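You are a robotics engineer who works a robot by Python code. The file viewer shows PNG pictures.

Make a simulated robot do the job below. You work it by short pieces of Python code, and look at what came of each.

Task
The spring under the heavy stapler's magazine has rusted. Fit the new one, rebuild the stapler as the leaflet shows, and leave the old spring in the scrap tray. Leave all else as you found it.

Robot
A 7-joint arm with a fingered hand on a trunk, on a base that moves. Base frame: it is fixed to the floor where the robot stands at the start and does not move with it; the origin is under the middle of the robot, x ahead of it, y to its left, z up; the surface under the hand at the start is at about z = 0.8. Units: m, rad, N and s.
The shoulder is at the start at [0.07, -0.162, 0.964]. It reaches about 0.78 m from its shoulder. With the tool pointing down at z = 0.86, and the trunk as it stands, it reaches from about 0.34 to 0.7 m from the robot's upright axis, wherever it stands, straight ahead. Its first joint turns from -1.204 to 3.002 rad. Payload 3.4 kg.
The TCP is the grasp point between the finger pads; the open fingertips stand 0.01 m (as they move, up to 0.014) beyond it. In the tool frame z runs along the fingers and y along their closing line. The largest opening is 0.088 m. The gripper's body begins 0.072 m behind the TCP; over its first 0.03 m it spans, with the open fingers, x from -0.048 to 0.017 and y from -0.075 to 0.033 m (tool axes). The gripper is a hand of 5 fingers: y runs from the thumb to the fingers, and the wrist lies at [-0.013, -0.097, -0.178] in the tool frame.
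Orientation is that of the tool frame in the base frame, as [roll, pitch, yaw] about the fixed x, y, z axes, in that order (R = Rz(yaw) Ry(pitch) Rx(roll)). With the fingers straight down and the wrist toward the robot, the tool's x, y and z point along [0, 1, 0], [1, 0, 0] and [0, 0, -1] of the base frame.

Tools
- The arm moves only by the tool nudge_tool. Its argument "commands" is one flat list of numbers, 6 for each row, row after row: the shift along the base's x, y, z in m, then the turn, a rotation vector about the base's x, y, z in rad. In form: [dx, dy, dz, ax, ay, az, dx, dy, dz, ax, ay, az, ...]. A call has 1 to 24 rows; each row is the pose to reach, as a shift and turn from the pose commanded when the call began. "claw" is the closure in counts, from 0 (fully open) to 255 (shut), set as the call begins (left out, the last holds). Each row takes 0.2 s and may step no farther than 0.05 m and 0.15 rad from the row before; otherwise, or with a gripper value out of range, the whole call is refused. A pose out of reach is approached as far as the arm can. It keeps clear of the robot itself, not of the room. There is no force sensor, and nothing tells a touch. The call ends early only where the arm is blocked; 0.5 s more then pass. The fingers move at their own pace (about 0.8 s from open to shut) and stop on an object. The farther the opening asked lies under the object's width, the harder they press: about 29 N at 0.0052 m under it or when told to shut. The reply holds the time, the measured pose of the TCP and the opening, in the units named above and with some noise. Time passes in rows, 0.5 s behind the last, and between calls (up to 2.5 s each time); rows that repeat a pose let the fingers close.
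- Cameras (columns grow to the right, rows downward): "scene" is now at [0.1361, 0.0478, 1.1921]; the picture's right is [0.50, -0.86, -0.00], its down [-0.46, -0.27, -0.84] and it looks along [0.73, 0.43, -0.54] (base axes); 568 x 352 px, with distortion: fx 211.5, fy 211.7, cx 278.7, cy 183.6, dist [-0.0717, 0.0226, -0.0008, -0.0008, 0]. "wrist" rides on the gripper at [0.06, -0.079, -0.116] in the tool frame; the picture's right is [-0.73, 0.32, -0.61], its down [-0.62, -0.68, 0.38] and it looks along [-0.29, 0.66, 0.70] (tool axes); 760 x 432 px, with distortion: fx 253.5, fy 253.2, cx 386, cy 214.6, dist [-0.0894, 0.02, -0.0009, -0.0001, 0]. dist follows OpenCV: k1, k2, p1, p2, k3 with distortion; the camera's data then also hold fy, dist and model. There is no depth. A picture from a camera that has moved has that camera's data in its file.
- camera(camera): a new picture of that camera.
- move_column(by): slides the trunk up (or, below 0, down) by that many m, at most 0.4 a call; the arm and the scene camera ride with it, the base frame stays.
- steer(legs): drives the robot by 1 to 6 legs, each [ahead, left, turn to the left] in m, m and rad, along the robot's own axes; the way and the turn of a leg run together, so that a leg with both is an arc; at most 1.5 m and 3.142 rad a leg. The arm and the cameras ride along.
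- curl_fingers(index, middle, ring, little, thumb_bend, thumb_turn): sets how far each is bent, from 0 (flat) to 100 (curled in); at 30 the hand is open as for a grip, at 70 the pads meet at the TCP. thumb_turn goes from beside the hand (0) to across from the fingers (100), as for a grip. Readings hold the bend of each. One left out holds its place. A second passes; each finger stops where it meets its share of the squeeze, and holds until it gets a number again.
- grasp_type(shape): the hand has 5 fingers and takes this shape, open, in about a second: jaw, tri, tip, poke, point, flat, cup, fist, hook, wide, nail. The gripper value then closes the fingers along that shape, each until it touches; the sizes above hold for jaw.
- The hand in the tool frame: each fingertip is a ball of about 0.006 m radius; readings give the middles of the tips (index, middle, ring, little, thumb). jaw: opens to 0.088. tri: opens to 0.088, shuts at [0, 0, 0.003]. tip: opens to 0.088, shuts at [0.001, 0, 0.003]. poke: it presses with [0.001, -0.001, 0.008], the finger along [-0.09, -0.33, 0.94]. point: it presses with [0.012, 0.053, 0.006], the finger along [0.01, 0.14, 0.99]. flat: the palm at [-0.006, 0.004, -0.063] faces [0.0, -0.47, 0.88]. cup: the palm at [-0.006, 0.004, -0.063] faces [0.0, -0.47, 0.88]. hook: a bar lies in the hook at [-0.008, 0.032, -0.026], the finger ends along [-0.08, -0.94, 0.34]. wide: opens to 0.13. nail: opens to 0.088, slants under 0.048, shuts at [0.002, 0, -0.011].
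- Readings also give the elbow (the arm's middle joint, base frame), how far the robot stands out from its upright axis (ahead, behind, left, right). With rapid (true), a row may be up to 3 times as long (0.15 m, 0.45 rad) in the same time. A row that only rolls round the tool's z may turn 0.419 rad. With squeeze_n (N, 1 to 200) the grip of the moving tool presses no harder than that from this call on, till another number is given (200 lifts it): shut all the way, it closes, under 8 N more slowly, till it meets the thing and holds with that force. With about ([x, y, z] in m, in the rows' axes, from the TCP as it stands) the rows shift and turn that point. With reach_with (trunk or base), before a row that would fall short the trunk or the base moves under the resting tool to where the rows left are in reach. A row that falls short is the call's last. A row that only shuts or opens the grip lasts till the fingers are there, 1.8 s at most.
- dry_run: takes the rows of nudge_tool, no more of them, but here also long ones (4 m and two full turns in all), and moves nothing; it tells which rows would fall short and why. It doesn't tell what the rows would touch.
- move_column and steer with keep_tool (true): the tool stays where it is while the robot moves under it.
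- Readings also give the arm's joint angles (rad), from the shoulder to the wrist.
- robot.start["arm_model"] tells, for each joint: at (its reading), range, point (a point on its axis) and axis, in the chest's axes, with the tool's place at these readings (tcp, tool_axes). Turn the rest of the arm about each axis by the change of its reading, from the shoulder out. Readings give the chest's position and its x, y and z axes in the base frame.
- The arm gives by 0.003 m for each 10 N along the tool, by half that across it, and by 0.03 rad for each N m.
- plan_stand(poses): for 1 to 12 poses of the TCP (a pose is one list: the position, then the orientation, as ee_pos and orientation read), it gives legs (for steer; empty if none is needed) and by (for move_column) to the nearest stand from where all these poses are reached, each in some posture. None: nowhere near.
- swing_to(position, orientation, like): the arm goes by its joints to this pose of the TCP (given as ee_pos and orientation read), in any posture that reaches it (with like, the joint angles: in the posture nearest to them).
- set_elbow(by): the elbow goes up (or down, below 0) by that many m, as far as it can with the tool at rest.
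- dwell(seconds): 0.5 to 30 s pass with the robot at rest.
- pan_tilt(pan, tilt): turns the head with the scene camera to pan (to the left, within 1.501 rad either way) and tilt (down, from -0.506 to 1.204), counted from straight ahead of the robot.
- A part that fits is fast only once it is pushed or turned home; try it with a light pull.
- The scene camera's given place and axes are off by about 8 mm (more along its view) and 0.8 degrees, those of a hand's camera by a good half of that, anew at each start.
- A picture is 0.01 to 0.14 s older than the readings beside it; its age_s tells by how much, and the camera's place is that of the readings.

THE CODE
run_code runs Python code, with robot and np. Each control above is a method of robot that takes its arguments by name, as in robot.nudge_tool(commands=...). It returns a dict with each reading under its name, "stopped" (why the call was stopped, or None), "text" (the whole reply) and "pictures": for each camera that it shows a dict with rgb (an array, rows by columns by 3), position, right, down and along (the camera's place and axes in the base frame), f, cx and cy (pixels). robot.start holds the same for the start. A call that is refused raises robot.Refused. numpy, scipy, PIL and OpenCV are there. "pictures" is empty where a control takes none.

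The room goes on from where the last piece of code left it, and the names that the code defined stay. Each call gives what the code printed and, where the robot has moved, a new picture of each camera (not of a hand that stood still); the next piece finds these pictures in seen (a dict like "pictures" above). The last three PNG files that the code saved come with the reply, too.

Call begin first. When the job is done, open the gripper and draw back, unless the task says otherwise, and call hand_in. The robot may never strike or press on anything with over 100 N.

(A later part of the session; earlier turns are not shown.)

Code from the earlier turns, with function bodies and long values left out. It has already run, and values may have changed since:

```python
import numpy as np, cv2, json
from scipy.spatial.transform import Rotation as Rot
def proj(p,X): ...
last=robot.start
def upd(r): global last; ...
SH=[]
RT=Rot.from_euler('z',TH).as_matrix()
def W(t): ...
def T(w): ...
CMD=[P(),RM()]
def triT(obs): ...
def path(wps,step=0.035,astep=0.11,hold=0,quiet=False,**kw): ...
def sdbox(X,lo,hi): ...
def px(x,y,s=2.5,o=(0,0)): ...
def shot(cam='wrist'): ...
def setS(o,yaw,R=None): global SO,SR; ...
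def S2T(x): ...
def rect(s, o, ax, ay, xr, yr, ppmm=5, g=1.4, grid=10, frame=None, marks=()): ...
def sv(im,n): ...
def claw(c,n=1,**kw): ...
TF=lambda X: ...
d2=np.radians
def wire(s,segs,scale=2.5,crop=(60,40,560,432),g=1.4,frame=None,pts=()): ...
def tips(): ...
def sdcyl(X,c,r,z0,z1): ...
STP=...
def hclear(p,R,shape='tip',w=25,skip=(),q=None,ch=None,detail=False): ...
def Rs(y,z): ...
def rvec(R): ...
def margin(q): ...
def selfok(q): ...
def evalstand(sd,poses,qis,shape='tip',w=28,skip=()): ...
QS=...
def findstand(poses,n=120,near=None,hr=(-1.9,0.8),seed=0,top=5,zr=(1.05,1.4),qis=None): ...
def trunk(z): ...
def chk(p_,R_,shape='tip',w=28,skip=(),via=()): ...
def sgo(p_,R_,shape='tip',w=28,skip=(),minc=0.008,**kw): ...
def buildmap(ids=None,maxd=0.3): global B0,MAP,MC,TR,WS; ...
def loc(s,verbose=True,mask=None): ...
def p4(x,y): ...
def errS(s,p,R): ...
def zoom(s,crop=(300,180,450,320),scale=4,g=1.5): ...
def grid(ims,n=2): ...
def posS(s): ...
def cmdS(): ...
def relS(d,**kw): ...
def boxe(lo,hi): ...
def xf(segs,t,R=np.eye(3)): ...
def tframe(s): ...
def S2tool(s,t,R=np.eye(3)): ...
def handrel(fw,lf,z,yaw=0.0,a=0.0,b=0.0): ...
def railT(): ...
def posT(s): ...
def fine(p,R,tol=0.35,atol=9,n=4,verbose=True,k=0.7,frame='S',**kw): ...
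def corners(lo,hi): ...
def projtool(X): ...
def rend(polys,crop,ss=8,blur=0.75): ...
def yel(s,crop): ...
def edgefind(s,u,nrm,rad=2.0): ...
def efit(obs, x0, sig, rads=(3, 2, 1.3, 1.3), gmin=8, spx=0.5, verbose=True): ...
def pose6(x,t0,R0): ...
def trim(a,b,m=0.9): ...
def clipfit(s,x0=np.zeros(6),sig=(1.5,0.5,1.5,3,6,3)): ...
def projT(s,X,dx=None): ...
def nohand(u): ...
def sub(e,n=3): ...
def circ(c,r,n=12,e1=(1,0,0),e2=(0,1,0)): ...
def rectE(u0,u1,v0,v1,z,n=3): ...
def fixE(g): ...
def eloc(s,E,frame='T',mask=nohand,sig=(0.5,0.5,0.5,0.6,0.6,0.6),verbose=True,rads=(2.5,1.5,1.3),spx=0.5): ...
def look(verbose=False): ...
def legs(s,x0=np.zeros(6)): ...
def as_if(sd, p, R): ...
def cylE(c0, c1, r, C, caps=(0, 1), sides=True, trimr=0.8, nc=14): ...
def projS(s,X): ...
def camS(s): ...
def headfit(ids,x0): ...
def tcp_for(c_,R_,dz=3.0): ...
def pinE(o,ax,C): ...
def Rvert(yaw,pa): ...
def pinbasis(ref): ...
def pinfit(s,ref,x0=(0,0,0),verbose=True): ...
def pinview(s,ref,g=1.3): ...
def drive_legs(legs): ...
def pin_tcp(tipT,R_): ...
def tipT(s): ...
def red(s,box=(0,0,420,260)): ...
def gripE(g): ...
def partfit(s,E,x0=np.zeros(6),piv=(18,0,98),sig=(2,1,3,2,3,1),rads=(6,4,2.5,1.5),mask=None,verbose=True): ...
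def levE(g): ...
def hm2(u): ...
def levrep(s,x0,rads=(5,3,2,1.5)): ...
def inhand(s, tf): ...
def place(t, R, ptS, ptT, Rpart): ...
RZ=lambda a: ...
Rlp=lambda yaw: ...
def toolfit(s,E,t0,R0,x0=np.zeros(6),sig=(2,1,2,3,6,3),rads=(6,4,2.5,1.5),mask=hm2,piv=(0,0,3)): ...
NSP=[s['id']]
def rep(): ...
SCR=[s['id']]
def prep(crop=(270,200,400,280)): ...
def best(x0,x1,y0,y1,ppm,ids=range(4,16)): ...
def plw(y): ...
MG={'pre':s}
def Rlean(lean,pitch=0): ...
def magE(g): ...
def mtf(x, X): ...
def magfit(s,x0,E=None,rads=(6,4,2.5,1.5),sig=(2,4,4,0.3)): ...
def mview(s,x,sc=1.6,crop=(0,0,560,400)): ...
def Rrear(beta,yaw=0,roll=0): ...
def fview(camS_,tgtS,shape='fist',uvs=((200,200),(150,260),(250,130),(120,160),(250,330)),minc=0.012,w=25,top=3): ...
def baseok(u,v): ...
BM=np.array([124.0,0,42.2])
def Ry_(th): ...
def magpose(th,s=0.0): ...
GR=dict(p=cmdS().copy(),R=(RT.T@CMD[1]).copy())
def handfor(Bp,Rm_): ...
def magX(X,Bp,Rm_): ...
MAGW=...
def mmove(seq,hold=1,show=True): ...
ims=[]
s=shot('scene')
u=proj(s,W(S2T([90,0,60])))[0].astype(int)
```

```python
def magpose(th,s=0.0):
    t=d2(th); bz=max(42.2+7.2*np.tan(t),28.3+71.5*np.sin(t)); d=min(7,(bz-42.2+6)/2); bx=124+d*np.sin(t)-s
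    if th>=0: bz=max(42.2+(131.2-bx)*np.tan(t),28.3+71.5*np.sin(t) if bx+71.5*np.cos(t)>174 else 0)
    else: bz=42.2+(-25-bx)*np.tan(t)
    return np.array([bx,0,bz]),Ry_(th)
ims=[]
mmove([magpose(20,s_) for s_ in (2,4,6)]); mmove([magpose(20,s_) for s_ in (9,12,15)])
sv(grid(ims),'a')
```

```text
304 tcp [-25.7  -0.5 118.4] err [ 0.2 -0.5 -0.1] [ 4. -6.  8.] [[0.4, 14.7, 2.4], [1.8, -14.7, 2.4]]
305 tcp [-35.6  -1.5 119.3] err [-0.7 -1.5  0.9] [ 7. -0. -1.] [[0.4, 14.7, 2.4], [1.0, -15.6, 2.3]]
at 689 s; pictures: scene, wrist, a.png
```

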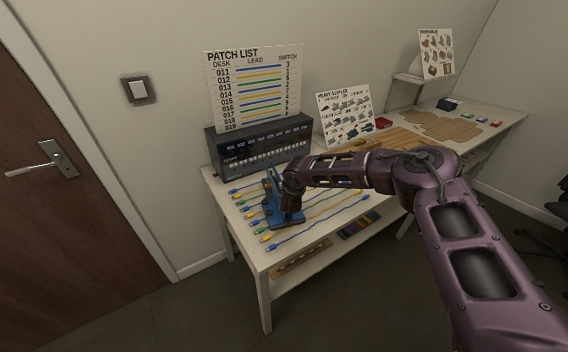

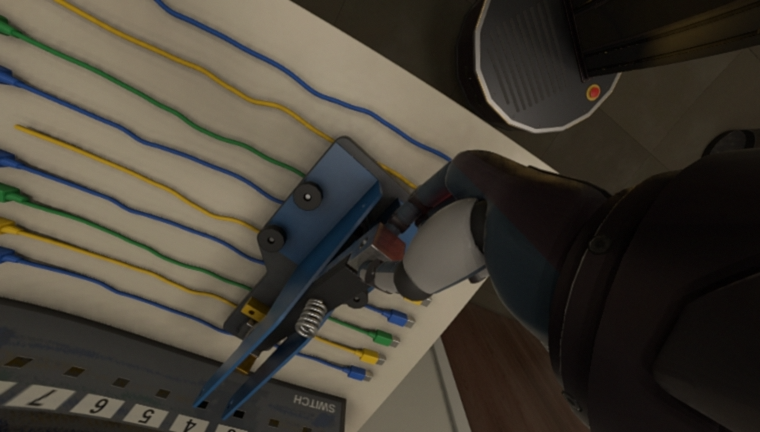

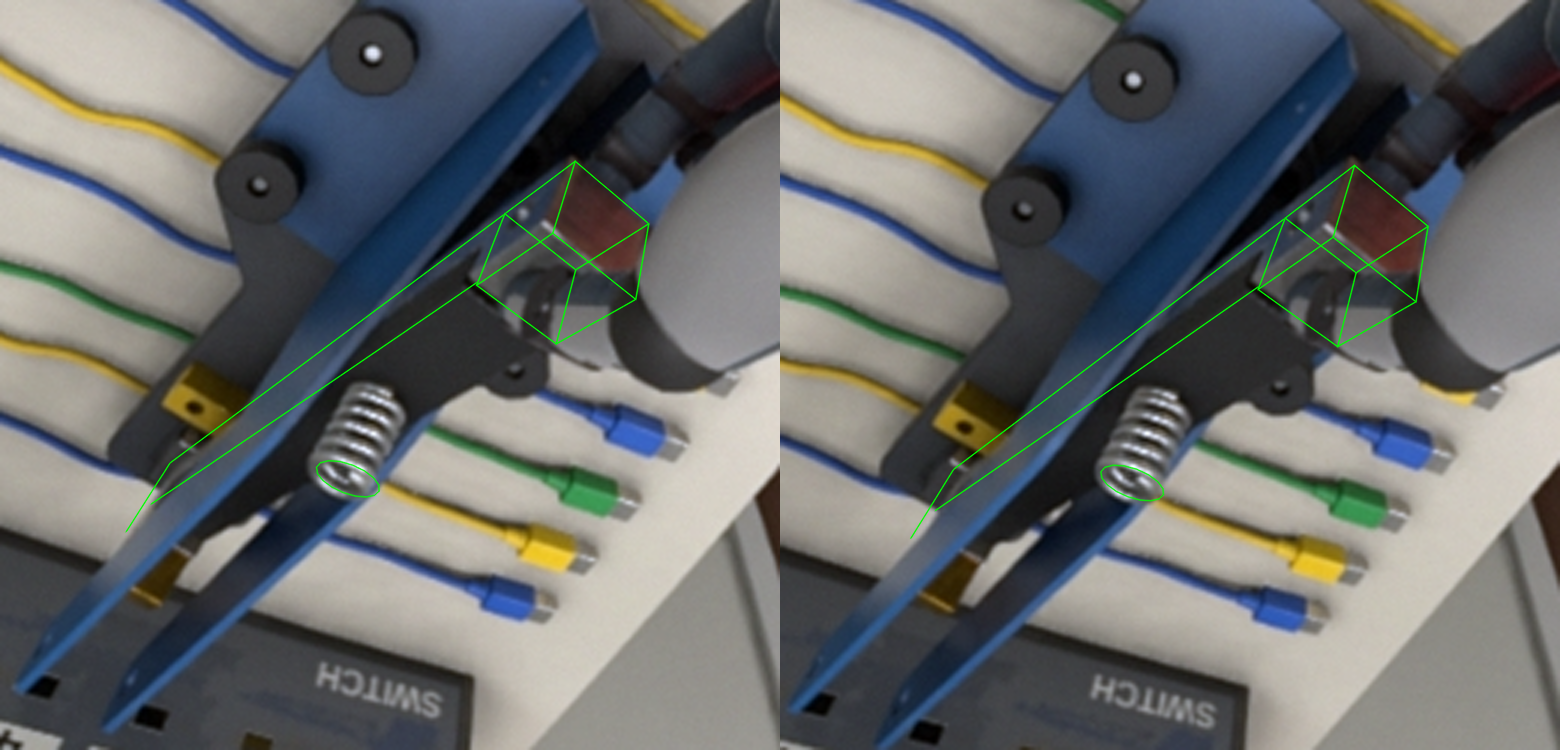

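```python
ims=[]
mmove([magpose(t,16) for t in (19,18,17,16,15,14,12,10)]); mmove([magpose(9,s_) for s_ in (20,25,30,35)])
sv(grid(ims),'a')
```

```text
306 tcp [-48.4  -0.5  85.7] err [-1.6 -0.5  0.2] [ 4. -1. -0.] [[0.4, 14.7, 2.4], [1.0, -15.6, 2.3]]
307 tcp [-67.3  -0.1  85.6] err [-0.7 -0.1  0.2] [ 2.  5. -1.] [[0.4, 14.7, 2.4], [-1.0, -14.5, 2.4]]
at 694 s; pictures: scene, wrist, a.png
```

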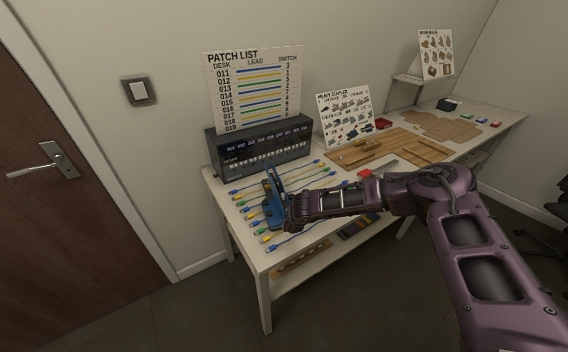

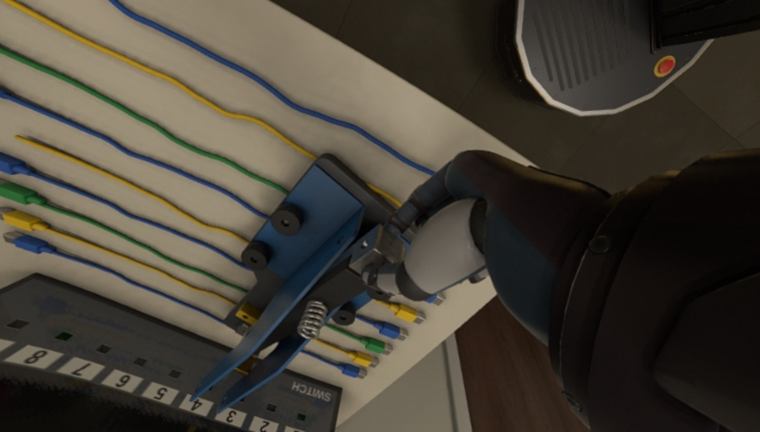

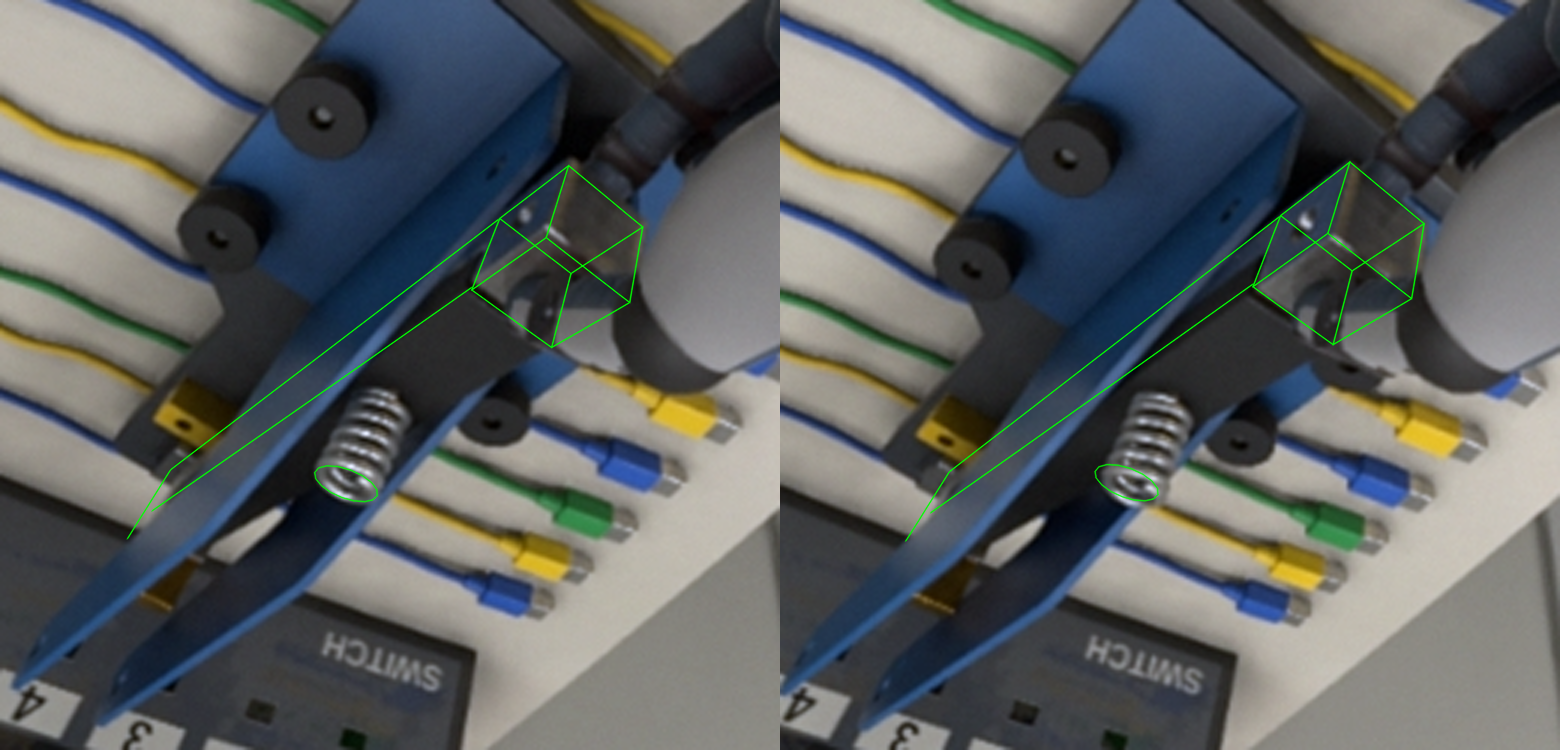

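```python
ims=[]
mmove([magpose(t,s_) for t,s_ in ((7,38),(5,41),(3,45),(1.5,50),(1,55),(1,60))]); mmove([magpose(t,60) for t in (0,-1,-2.5)])
sv(grid(ims),'a')
```

```text
308 tcp [-96.5   0.2  57.7] err [-0.8  0.2 -0.1] [2. 8. 1.] [[0.4, 14.7, 2.4], [0.3, -14.9, 1.5]]
309 tcp [-98.   -0.   52.4] err [-1.6 -0.   1.6] [1. 5. 0.] [[0.3, 13.5, 2.3], [-0.1, -16.9, 2.9]]
at 698 s; pictures: scene, wrist, a.png
```

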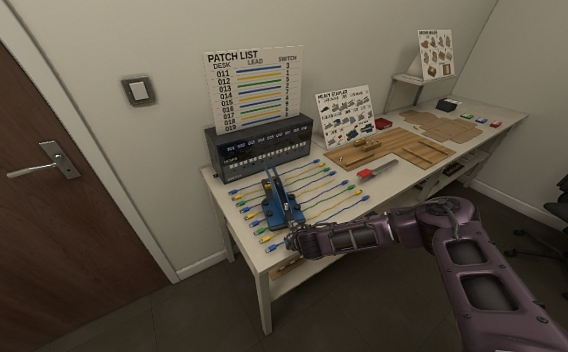

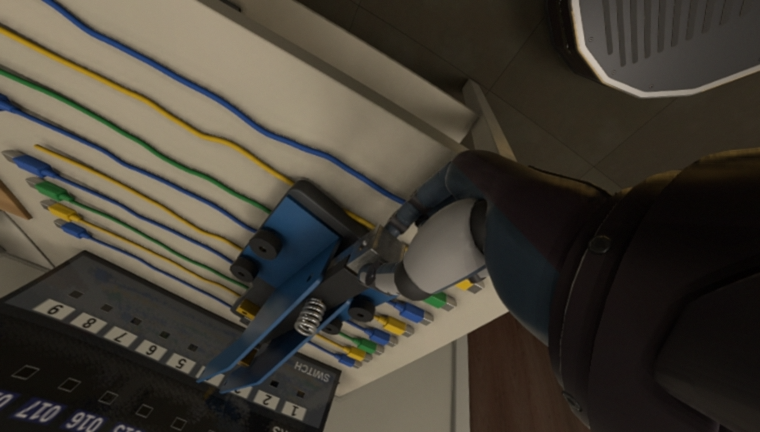

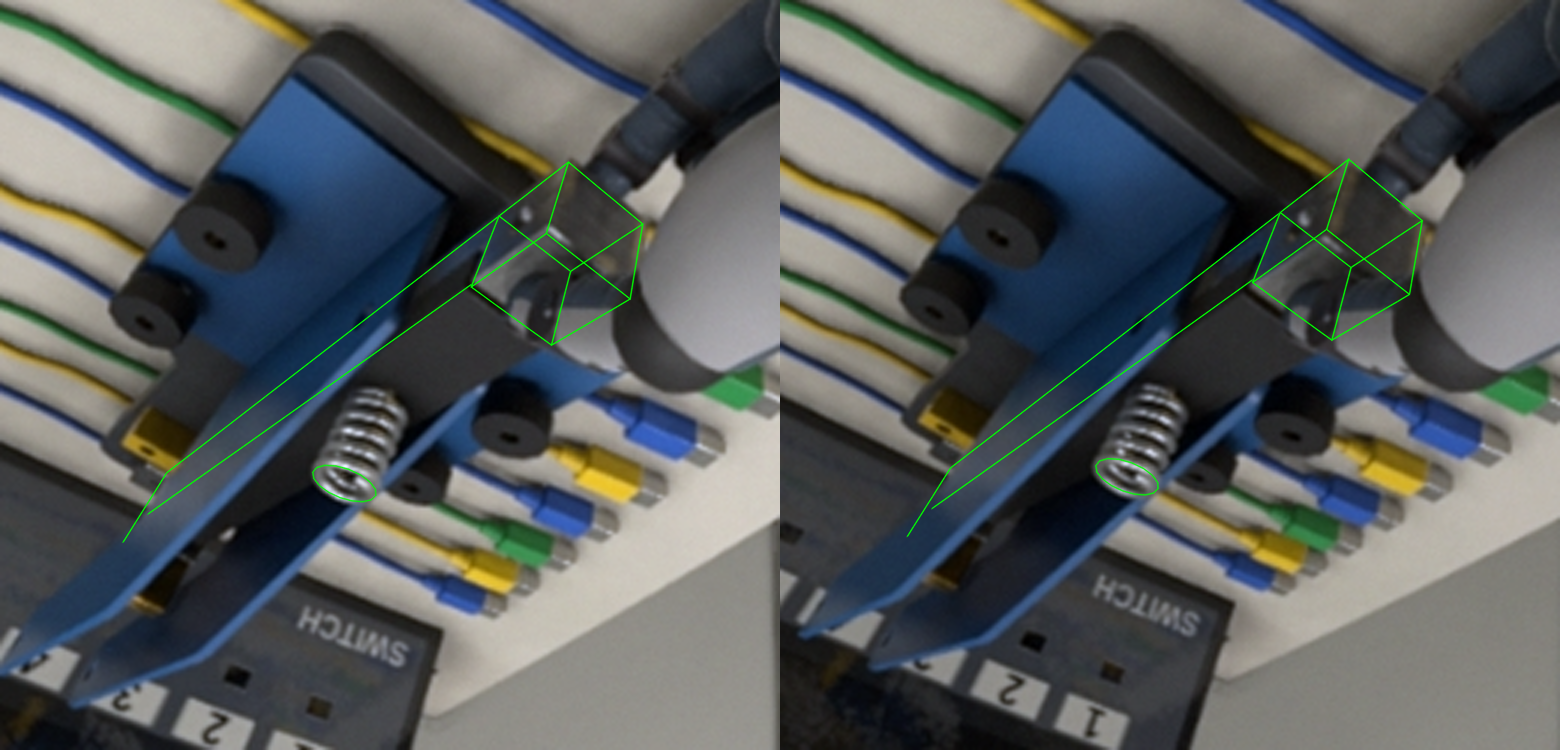

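```python
ims=[]
mmove([magpose(-2,s_) for s_ in (65,70,75,80,85,90,95)]); s=mmove([magpose(t,95) for t in (-1,-0.3)])
MG['s95']=s
claw(185,3); tips(); s=look(); ims.append(wire(s,[magX(w_,*magpose(0,95)) for w_ in MAGW],3,(190,170,450,420)))
claw(165,3); tips(); s=look(); ims.append(wire(s,[magX(w_,*magpose(0,95)) for w_ in MAGW],3,(190,170,450,420)))
sv(grid(ims),'a')
```

```text
310 tcp [-132.3    0.2   50.9] err [-1.   0.2  0.7] [5. 1. 1.] [[-0.2, 13.2, 2.4], [-0.1, -16.9, 2.9]]
311 tcp [-132.9   -0.8   54.4] err [-1.9 -0.8  1.1] [-1.  5.  0.] [[-0.2, 13.2, 2.4], [-0.1, -16.9, 2.9]]
w 0.0246 tips [[0.1, 17.7, 3.1], [-7.5, -3.5, -41.3], [-21.2, -5.0, -48.3], [-30.1, -6.9, -53.3], [0.6, -19.5, 3.2]]
w 0.0319 tips [[-0.8, 21.2, 3.4], [-7.9, -4.0, -39.6], [-20.8, -6.5, -46.7], [-31.1, -7.5, -51.4], [-0.1, -21.5, 2.5]]
at 704 s; pictures: scene, wrist, a.png
```

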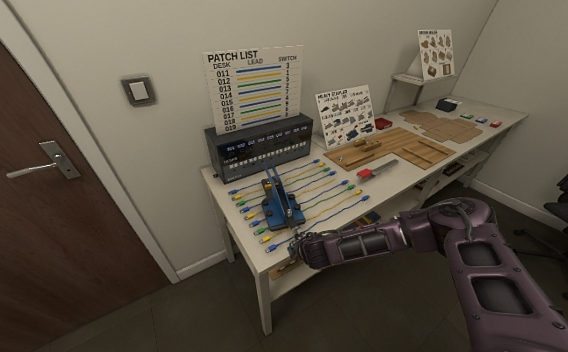

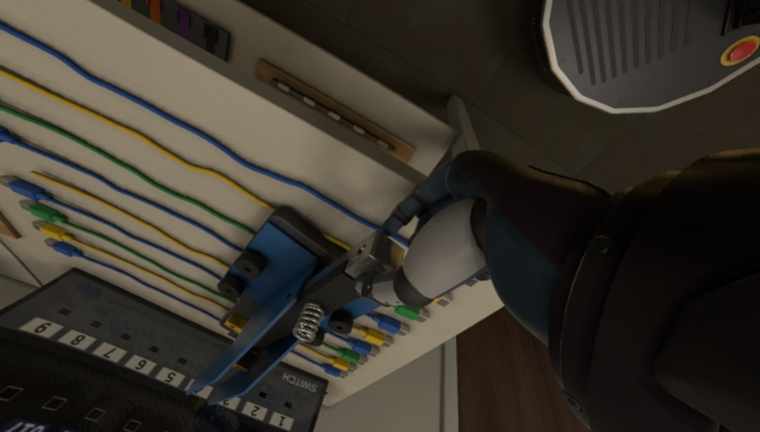

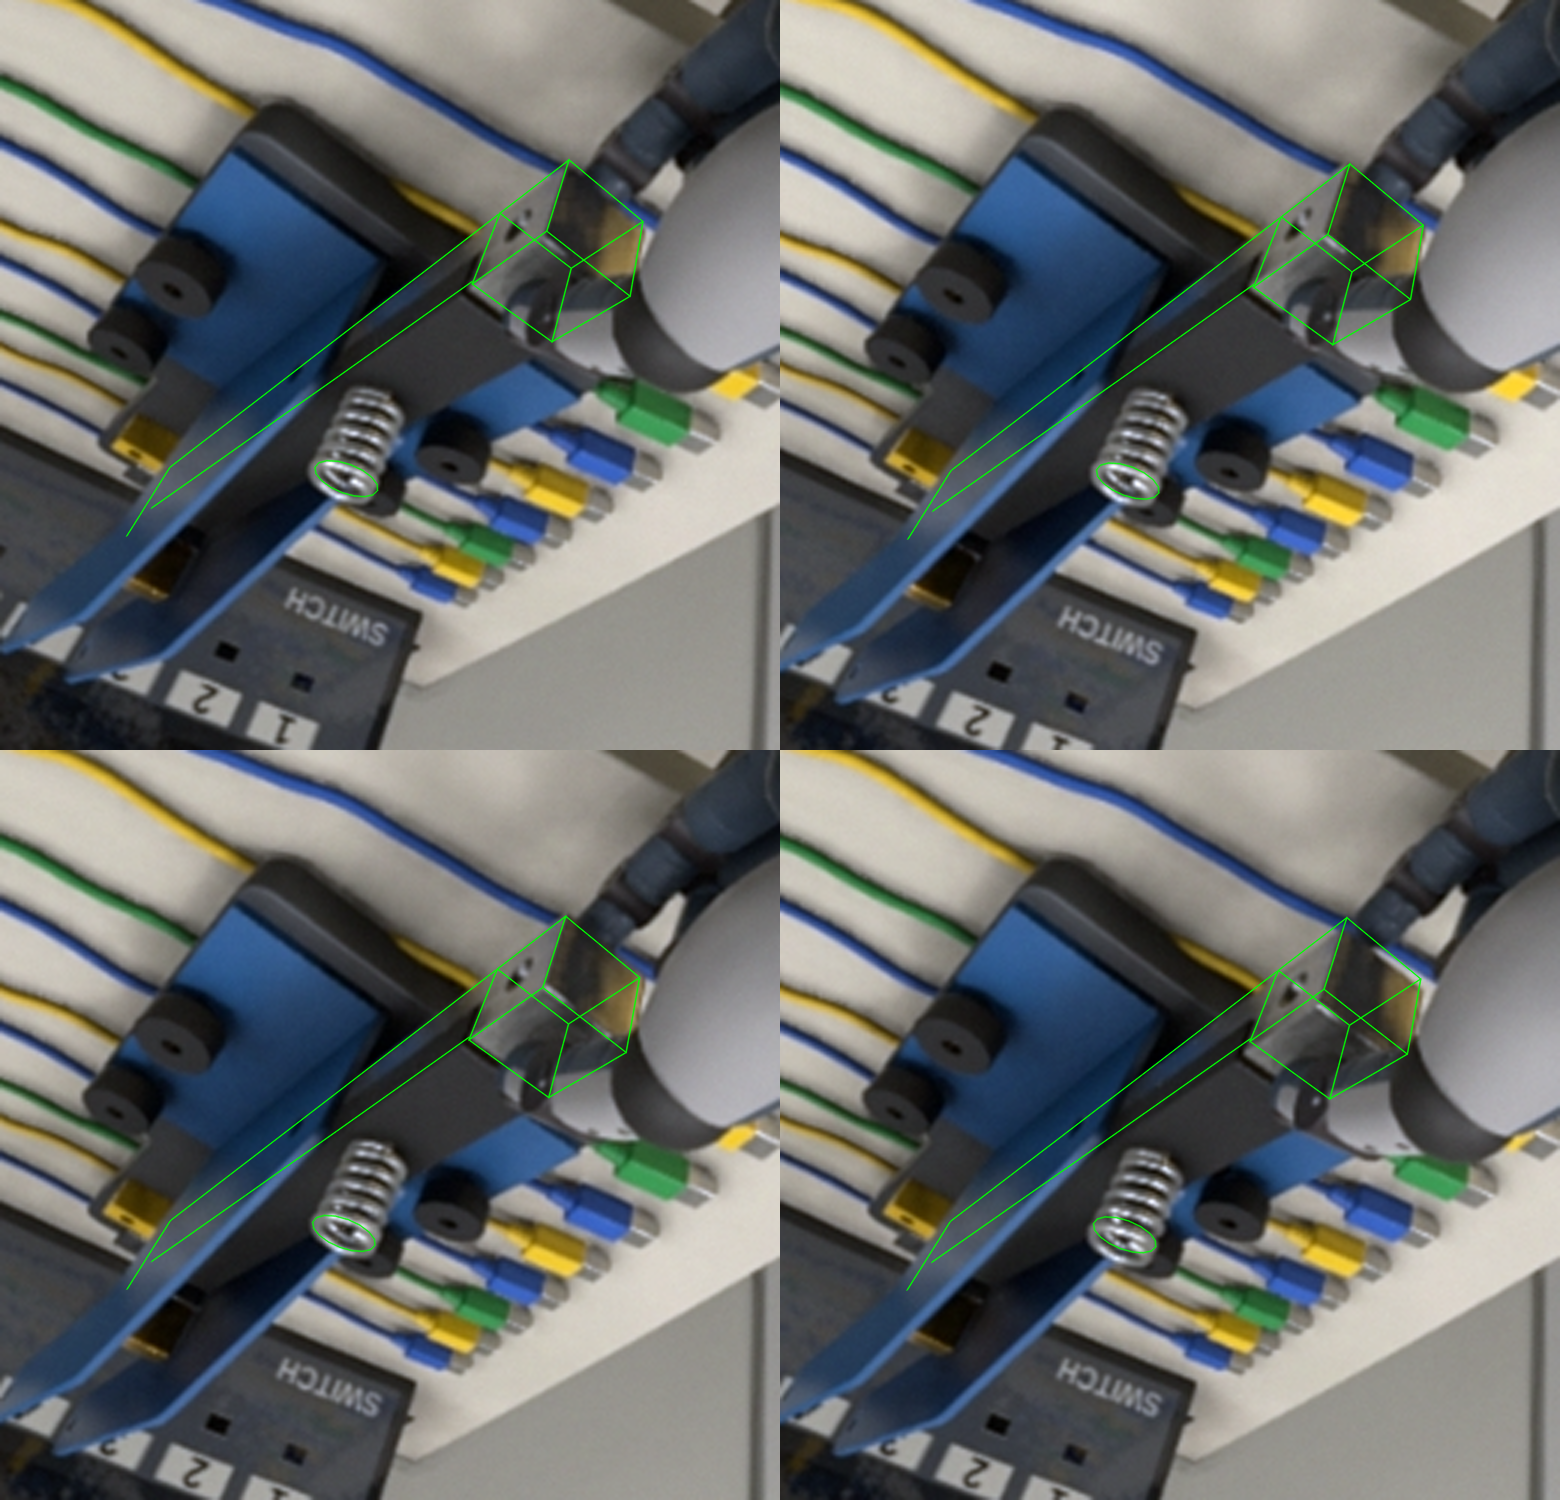

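```python
RBE=np.array([[(-43.3,-10,42.2),(-43.3,4,42.2)],[(-43.3,-11,44),(-43.3,-11,62)],[(-41,-11,42.2),(-5,-11,42.2)],[(-19.5,-9,64),(-19.5,-2,64)]])
def test(s_):
    out=[]
    for c in (185,160):
        claw(c,3); s=look(); out.append(s)
    ims.append(wire(s,[magX(w_,*magpose(0,s_)) for w_ in MAGW],4,(270,180,450,370))); return out
claw(255,3,squeeze_n=15); tips()
ims=[]
mmove([magpose(-1.0,s_) for s_ in (95,99,103,106)],show=False); s=mmove([magpose(-0.3,106)],show=False)
ims.append(wire(s,[magX(w_,*magpose(0,106)) for w_ in MAGW],4,(270,180,450,370)))
o=test(106); sv(grid(ims),'a')
```

```text
w 0.0172 tips [[0.8, 15.0, 2.5], [-6.8, -2.5, -47.2], [-20.4, -6.6, -52.2], [-30.2, -7.2, -57.5], [-0.6, -13.6, 1.5]]
314 tcp [-142.3   -0.9   52.4] err [-0.2 -0.9  0.6] [ 4. -2.  1.] [[0.8, 15.0, 2.5], [-0.6, -13.6, 1.5]]
315 tcp [-141.8   -0.1   53. ] err [ 0.2 -0.1 -0.2] [ 1. -5. -0.] [[0.8, 15.0, 2.5], [-0.6, -13.6, 1.5]]
at 711 s; pictures: scene, wrist, a.png
```

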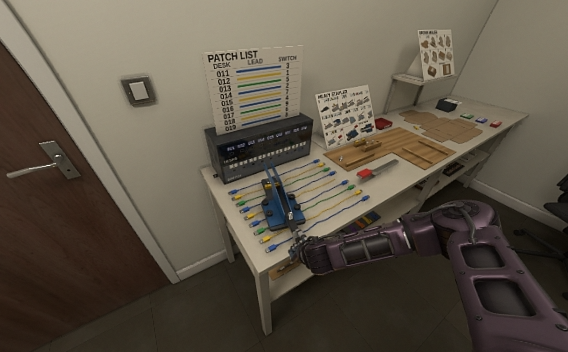

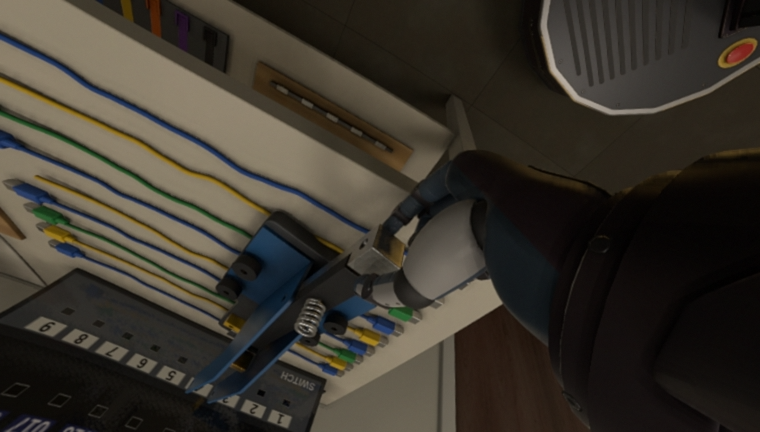

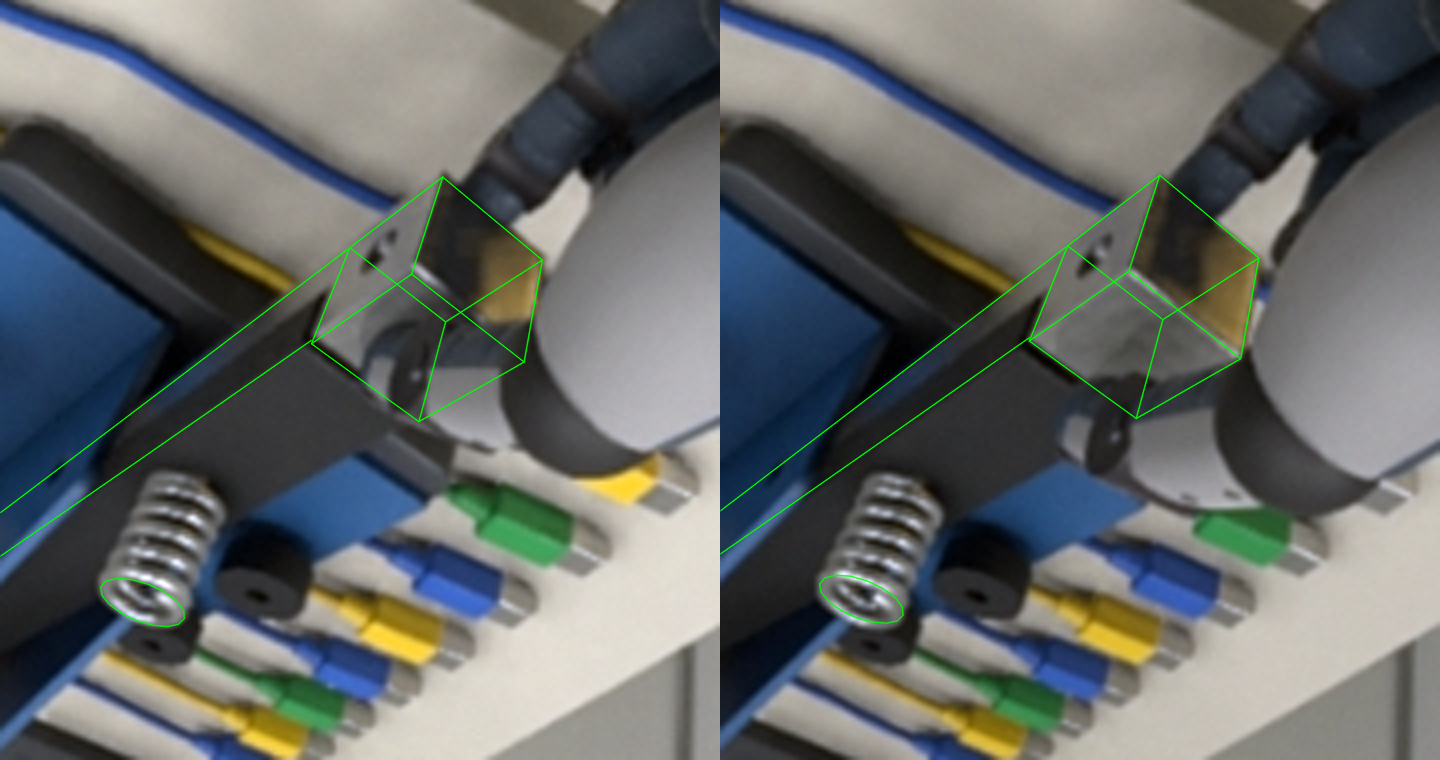

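```python
MG['s106']=o[-1]; MG['cmd106']=(T(CMD[0]).copy(),(RT.T@CMD[1]).copy())
claw(130,2); upd(robot.dwell(seconds=4)); s=look()
ims=[wire(s,[magX(w_,*magpose(0,106)) for w_ in MAGW],4,(270,180,450,370))]
relS([-35,0,2],step=0.01); s=look(); ims.append(wire(s,[magX(w_,*magpose(0,106)) for w_ in MAGW],4,(270,180,450,370)))
sv(grid(ims),'a')
```

```text
at T [0.3829 0.2849 0.8572] err mm(T) [-0.8 -0.7  1.9] ang [-0.001 -0.003 -0.002] w 0.0417 q [1.429, 0.618, -2.131, 2.073, 0.305, -1.037, -1.433]
at 717 s; pictures: scene, wrist, a.png
```

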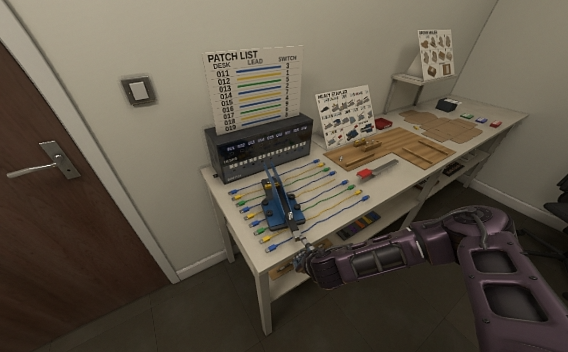

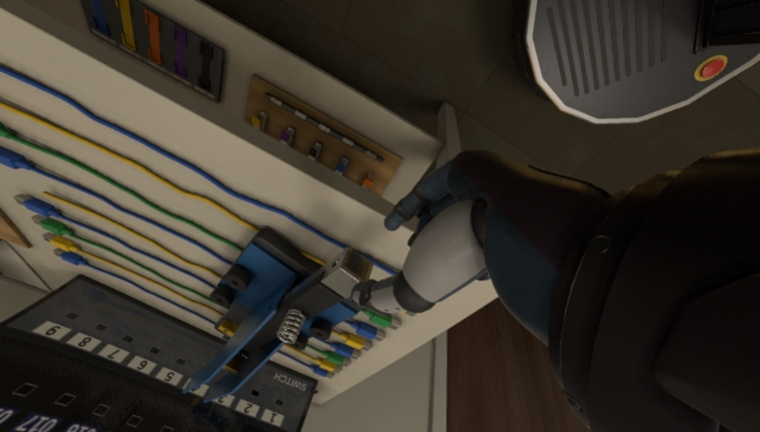

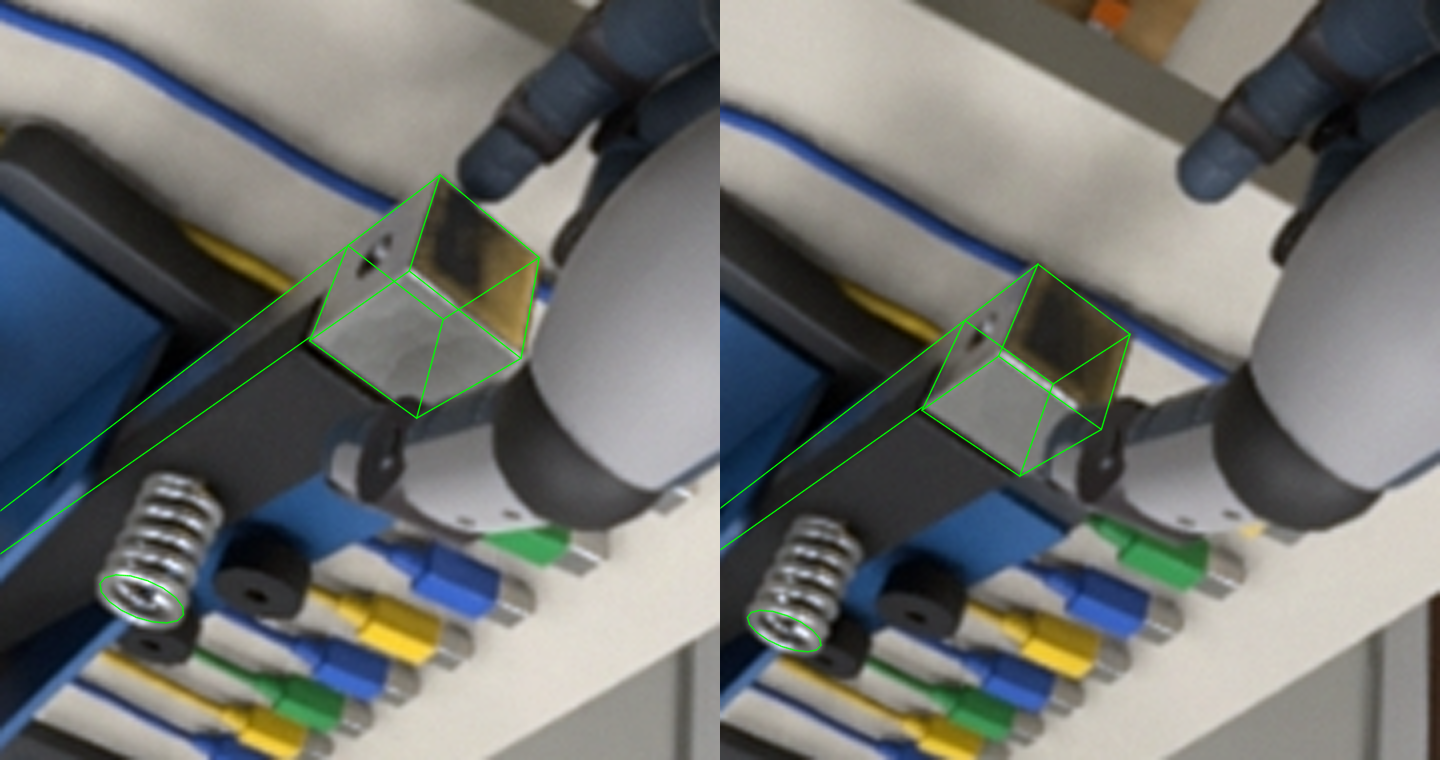

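```python
STP0=dict(STP)
def magsd(s_): return lambda X: np.minimum.reduce([sdbox(X,(-43.5-s_,-11,42),(195.5-s_,11,64)),sdbox(X,(181-s_,-11,42),(195.5-s_,11,87)),sdcyl(X,(33-s_,0),8,60,88)])
STP['mag']=magsd(106)
STP['guide']=lambda X: np.minimum(sdbox(X,(146,-31,19),(160.5,31,32.5)),sdbox(X,(175,-14,19),(200,14,28.5)))
STP['spring']=lambda X: sdcyl(X,(124,0),7.7,19,42.2)
def Rside(a,yaw=0):
    a=d2(a); R=Rs([1,0,0],[0,np.sin(a),-np.cos(a)]); return SR@Rot.from_euler('z',d2(yaw)).as_matrix()@SR.T@R
for a in (50,55,60,65,70):
    for yaw in (0,10,20):
        R=Rside(a,yaw); print(a,yaw,hclear(tcp_for([124,0,36.5],R),R,'tip',23,skip=('spring',),detail=True),hclear(tcp_for([124,0,52],R),R,'tip',11,skip=('spring',),detail=True))
```

```text
50 0 {'plR': np.float64(-1.4), 'mag': np.float64(0.0), 'guide': np.float64(0.0), 'base': np.float64(10.0)} {'plR': np.float64(-3.9), 'mag': np.float64(5.9), 'plL': np.float64(14.4), 'guide': np.float64(16.1)}
50 10 {'guide': np.float64(0.2), 'plR': np.float64(3.4), 'mag': np.float64(3.6), 'base': np.float64(10.0)} {'plR': np.float64(-4.5), 'mag': np.float64(8.8), 'plL': np.float64(16.2), 'guide': np.float64(16.2)}
50 20 {'guide': np.float64(0.8), 'plR': np.float64(2.0), 'mag': np.float64(8.1), 'base': np.float64(10.0)} {'plR': np.float64(-4.2), 'mag': np.float64(12.5), 'plL': np.float64(13.3), 'guide': np.float64(14.5)}
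55 0 {'plR': np.float64(-0.0), 'guide': np.float64(0.0), 'mag': np.float64(0.1), 'plugs': np.float64(9.2)} {'plR': np.float64(-2.4), 'mag': np.float64(6.1), 'plL': np.float64(14.7), 'guide': np.float64(15.5)}
55 10 {'guide': np.float64(-0.0), 'mag': np.float64(4.1), 'plR': np.float64(4.2), 'plugs': np.float64(9.2)} {'plR': np.float64(-2.0), 'mag': np.float64(9.1), 'guide': np.float64(14.0), 'plL': np.float64(16.9)}
55 20 {'guide': np.float64(-2.1), 'plR': np.float64(5.4), 'base': np.float64(6.4), 'mag': np.float64(8.4)} {'plR': np.float64(-2.6), 'guide': np.float64(10.7), 'mag': np.float64(13.0), 'plL': np.float64(14.7)}
60 0 {'guide': np.float64(0.0), 'mag': np.float64(0.3), 'plR': np.float64(1.4), 'plugs': np.float64(4.7)} {'plR': np.float64(-1.0), 'mag': np.float64(6.1), 'guide': np.float64(12.4), 'plL': np.float64(15.0)}
60 10 {'guide': np.float64(-1.9), 'mag': np.float64(4.6), 'plugs': np.float64(4.7), 'plR': np.float64(4.9)} {'plR': np.float64(0.6), 'mag': np.float64(9.5), 'guide': np.float64(10.6), 'plL': np.float64(16.9)}
60 20 {'guide': np.float64(-5.6), 'base': np.float64(2.8), 'plugs': np.float64(4.7), 'mag': np.float64(8.7)} {'plR': np.float64(-0.6), 'guide': np.float64(7.0), 'mag': np.float64(13.5), 'base': np.float64(15.7)}
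65 0 {'guide': np.float64(0.0), 'plugs': np.float64(0.3), 'mag': np.float64(0.4), 'plR': np.float64(2.7)} {'plR': np.float64(0.3), 'mag': np.float64(6.2), 'guide': np.float64(9.3), 'plL': np.float64(15.3)}
65 10 {'guide': np.float64(-2.5), 'plugs': np.float64(0.3), 'base': np.float64(3.6), 'mag': np.float64(5.0)} {'plR': np.float64(2.9), 'guide': np.float64(7.2), 'mag': np.float64(9.8), 'base': np.float64(13.8)}
65 20 {'guide': np.float64(-7.3), 'base': np.float64(0.1), 'plugs': np.float64(0.3), 'mag': np.float64(9.0)} {'plR': np.float64(1.6), 'guide': np.float64(3.8), 'base': np.float64(11.1), 'mag': np.float64(13.8)}
70 0 {'plugs': np.float64(-4.1), 'guide': np.float64(0.0), 'mag': np.float64(0.6), 'base': np.float64(1.4)} {'plR': np.float64(0.9), 'guide': np.float64(6.2), 'mag': np.float64(6.4), 'plugs': np.float64(11.4)}
70 10 {'plugs': np.float64(-4.1), 'guide': np.float64(-3.2), 'base': np.float64(0.2), 'mag': np.float64(5.3)} {'plR': np.float64(3.7), 'guide': np.float64(3.8), 'base': np.float64(9.5), 'mag': np.float64(10.0)}
70 20 {'guide': np.float64(-7.9), 'plugs': np.float64(-4.1), 'base': np.float64(-1.5), 'table': np.float64(7.9)} {'guide': np.float64(1.5), 'plR': np.float64(4.1), 'base': np.float64(6.6), 'plugs': np.float64(11.4)}
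at 717 s; pictures: none, as the robot has not moved
```

```python
def Rsp(a,yaw=0,side=-1,roll=0):
    a=d2(a); R=Rs([-side,0,0],[0,-side*np.sin(a),-np.cos(a)]); return SR@Rot.from_euler('z',d2(yaw)).as_matrix()@SR.T@R@Rot.from_euler('z',d2(roll)).as_matrix()
for side in (-1,1):
    res=[]
    for a in range(45,71,3):
        for yaw in range(-30,31,3):
            for zc in (34,35,36,37,38):
                R=Rsp(a,yaw,side); c1=hclear(tcp_for([124,0,zc],R),R,'tip',21,skip=('spring',)); c2=hclear(tcp_for([124,0,zc+13.5],R),R,'tip',11,skip=('spring',))
                res.append((min(c1[0],c2[0]),a,yaw,zc,c1,c2))
    res.sort(key=lambda x:-x[0])
    for r_ in res[:6]: print(side,round(r_[0]*1000,1),r_[1:4],r_[4][1],round(r_[4][0]*1000,1),r_[5][1],round(r_[5][0]*1000,1))
```

```text
-1 0.9 (60, 3, 37) guide 1.1 plR 0.9
-1 0.7 (63, 3, 38) guide 0.7 plR 1.0
-1 0.7 (66, 0, 38) plugs 0.9 plR 0.7
-1 0.7 (57, 6, 37) guide 0.7 plR 1.3
-1 0.7 (63, 3, 37) guide 0.7 plR 1.5
-1 0.6 (60, 3, 38) guide 1.4 plR 0.6
1 -1.8 (66, 6, 36) panel -1.6 plL -1.8
1 -2.1 (69, 6, 38) panel -2.1 panel -2.1
1 -2.1 (66, 6, 35) plugs -2.1 panel -1.6
1 -2.2 (63, 6, 35) guide -1.4 plL -2.2
1 -2.2 (66, 6, 37) panel -1.6 plL -2.2
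1 -2.3 (63, 6, 34) guide -2.3 plL -1.7
at 717 s; pictures: none, as the robot has not moved
```

```python
relS([-20,0,30],step=0.015); sgo(tcp_for([-190,0,230],Rrear(20)),Rrear(20),w=40)
Rq=Rsp(60,5); pq=tcp_for([124,0,37],Rq)
posesQ=[(pq,Rq),(pq+[0,0,0.015],Rq),(pq+SR@[0,-0.06,0.015],Rq),(pq+SR@[0,-0.08,0.15],Rq)]
out=findstand(posesQ,n=200,hr=(-0.5,0.9),qis=QS[:3],top=8,zr=(1.0,1.35))
ims=[]
for i in NSP+[190,209,213]:
    u=projT(SH[i],[[728,-215,818]])[0].astype(int); ims.append(wire(SH[i],[],7,(u[0]-30,u[1]-30,u[0]+30,u[1]+30),frame=TF,pts=[(728,-215,807),(728,-215,830)])); print(i,u)
sv(grid(ims,3),'a')
```

```text
at T [0.364  0.2904 0.8858] err mm(T) [-0.4 -0.4  0.5] ang [ 0.    -0.004 -0.002] w 0.0417 q [1.489, 0.672, -2.126, 2.218, 0.339, -1.114, -1.436]
at T [0.3666 0.2911 1.0323] err mm(T) [-1.8  1.4  1.3] ang [ 0.003 -0.002  0.004] w 0.0417 q [1.943, 0.703, -1.993, 2.3, 1.066, -1.11, -1.696]
[ 0.07 -0.11  0.75  1.2 ] 0.45 [ 0.63  0.55 -0.93  1.25 -0.3  -0.59  2.55]
[ 0.07  0.37 -0.38  1.08] 0.45 [ 1.15  0.34 -1.35  1.03  2.12 -0.46  0.2 ]
[0.01 0.18 0.5  1.26] 0.45 [ 0.48  0.73 -0.79  0.97 -0.13  0.12  2.3 ]
[0.01 0.03 0.8  1.3 ] 0.43 [ 0.33  0.47 -0.16  0.78 -0.82  0.12  2.55]
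[0.03 0.01 0.62 1.19] 0.45 [ 0.64  0.75 -1.    1.33 -0.2  -0.41  2.55]
[ 0.12  0.3  -0.1   1.28] 0.45 [ 0.78  0.51 -1.52  0.99  0.54  0.27  1.73]
[0.12 0.21 0.02 1.3 ] 0.45 [ 0.55  0.43 -1.11  1.04  0.04  0.1   1.95]
[0.01 0.01 0.18 1.11] 0.45 [ 1.04  0.24 -1.26  1.06  0.35 -0.39  2.  ]
205 [351 193]
222 [393 173]
223 [379 234]
190 [312 142]
209 [402 101]
213 [402 100]
at 719 s; pictures: scene, wrist, a.png
```

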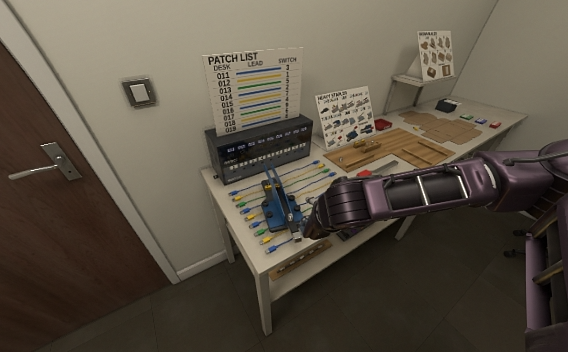

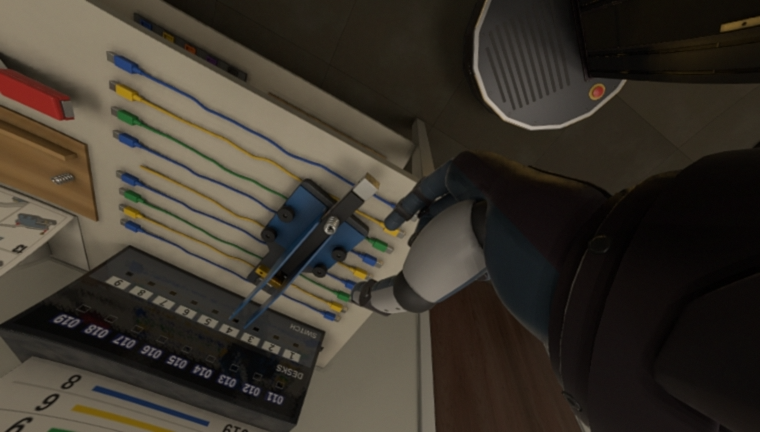

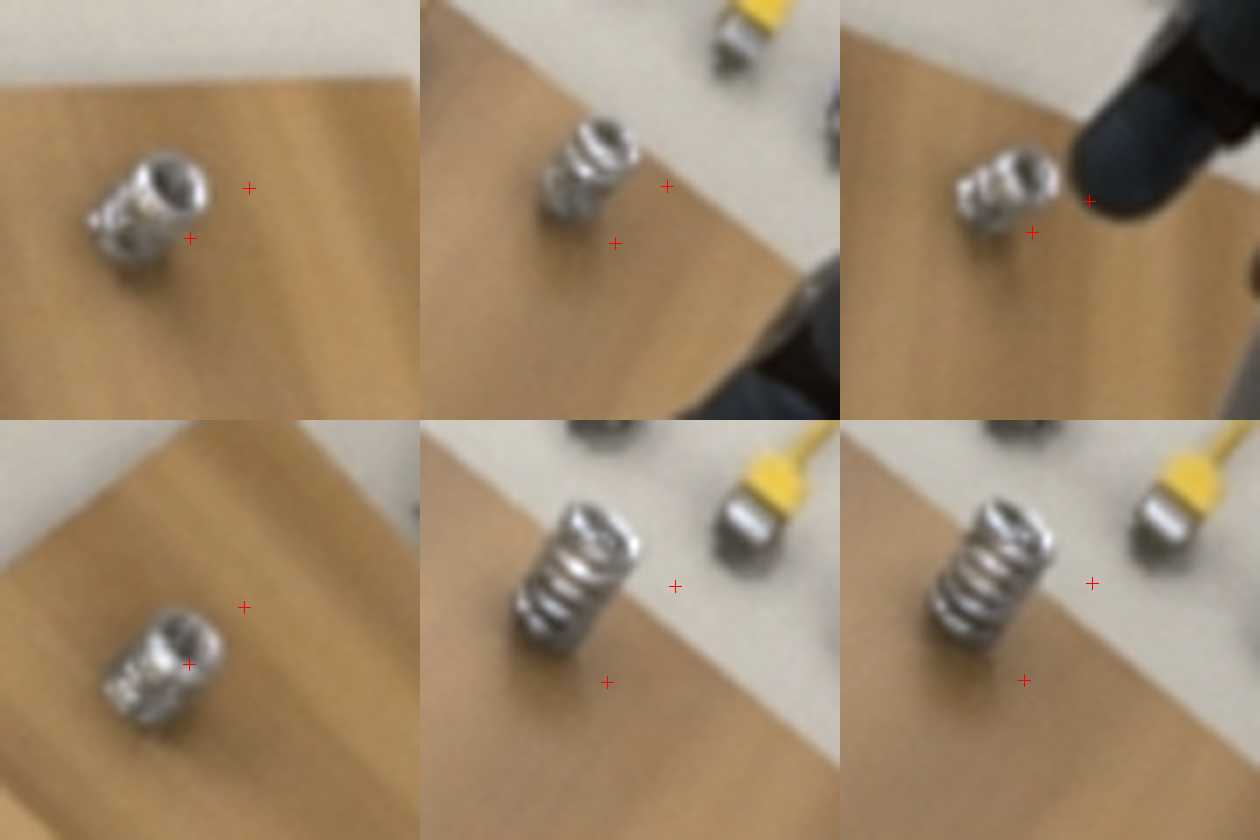

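```python
obs=[]
for i,(x,y) in zip(NSP+[190,209,213],[(172,190),(188,145),(186,178),(185,217),(184,113),(179,108)]):
    u=projT(SH[i],[[728,-215,818]])[0].astype(int); obs.append((SH[i],px(x,y,7,(u[0]-30,u[1]-30))))
print(triT(obs))
ims=[rect(SH[i],[0,0,z],[0,-1,0],[1,0,0],(640,860),(780,980),3,g=1.5,grid=20,frame=TF) for z in (802,825) for i in (SCR[0],58,59)]
sv(grid(ims,3),'a')
```

```text
(array([ 0.7119, -0.2124,  0.8277]), [array([ 0. , -0.5]), array([ 0.1, -0.2]), array([ 0.4, -0.4]), array([0.2, 0.9]), array([-0.3,  0.2]), array([-0.1,  0.5])])
at 719 s; pictures: a.png
```

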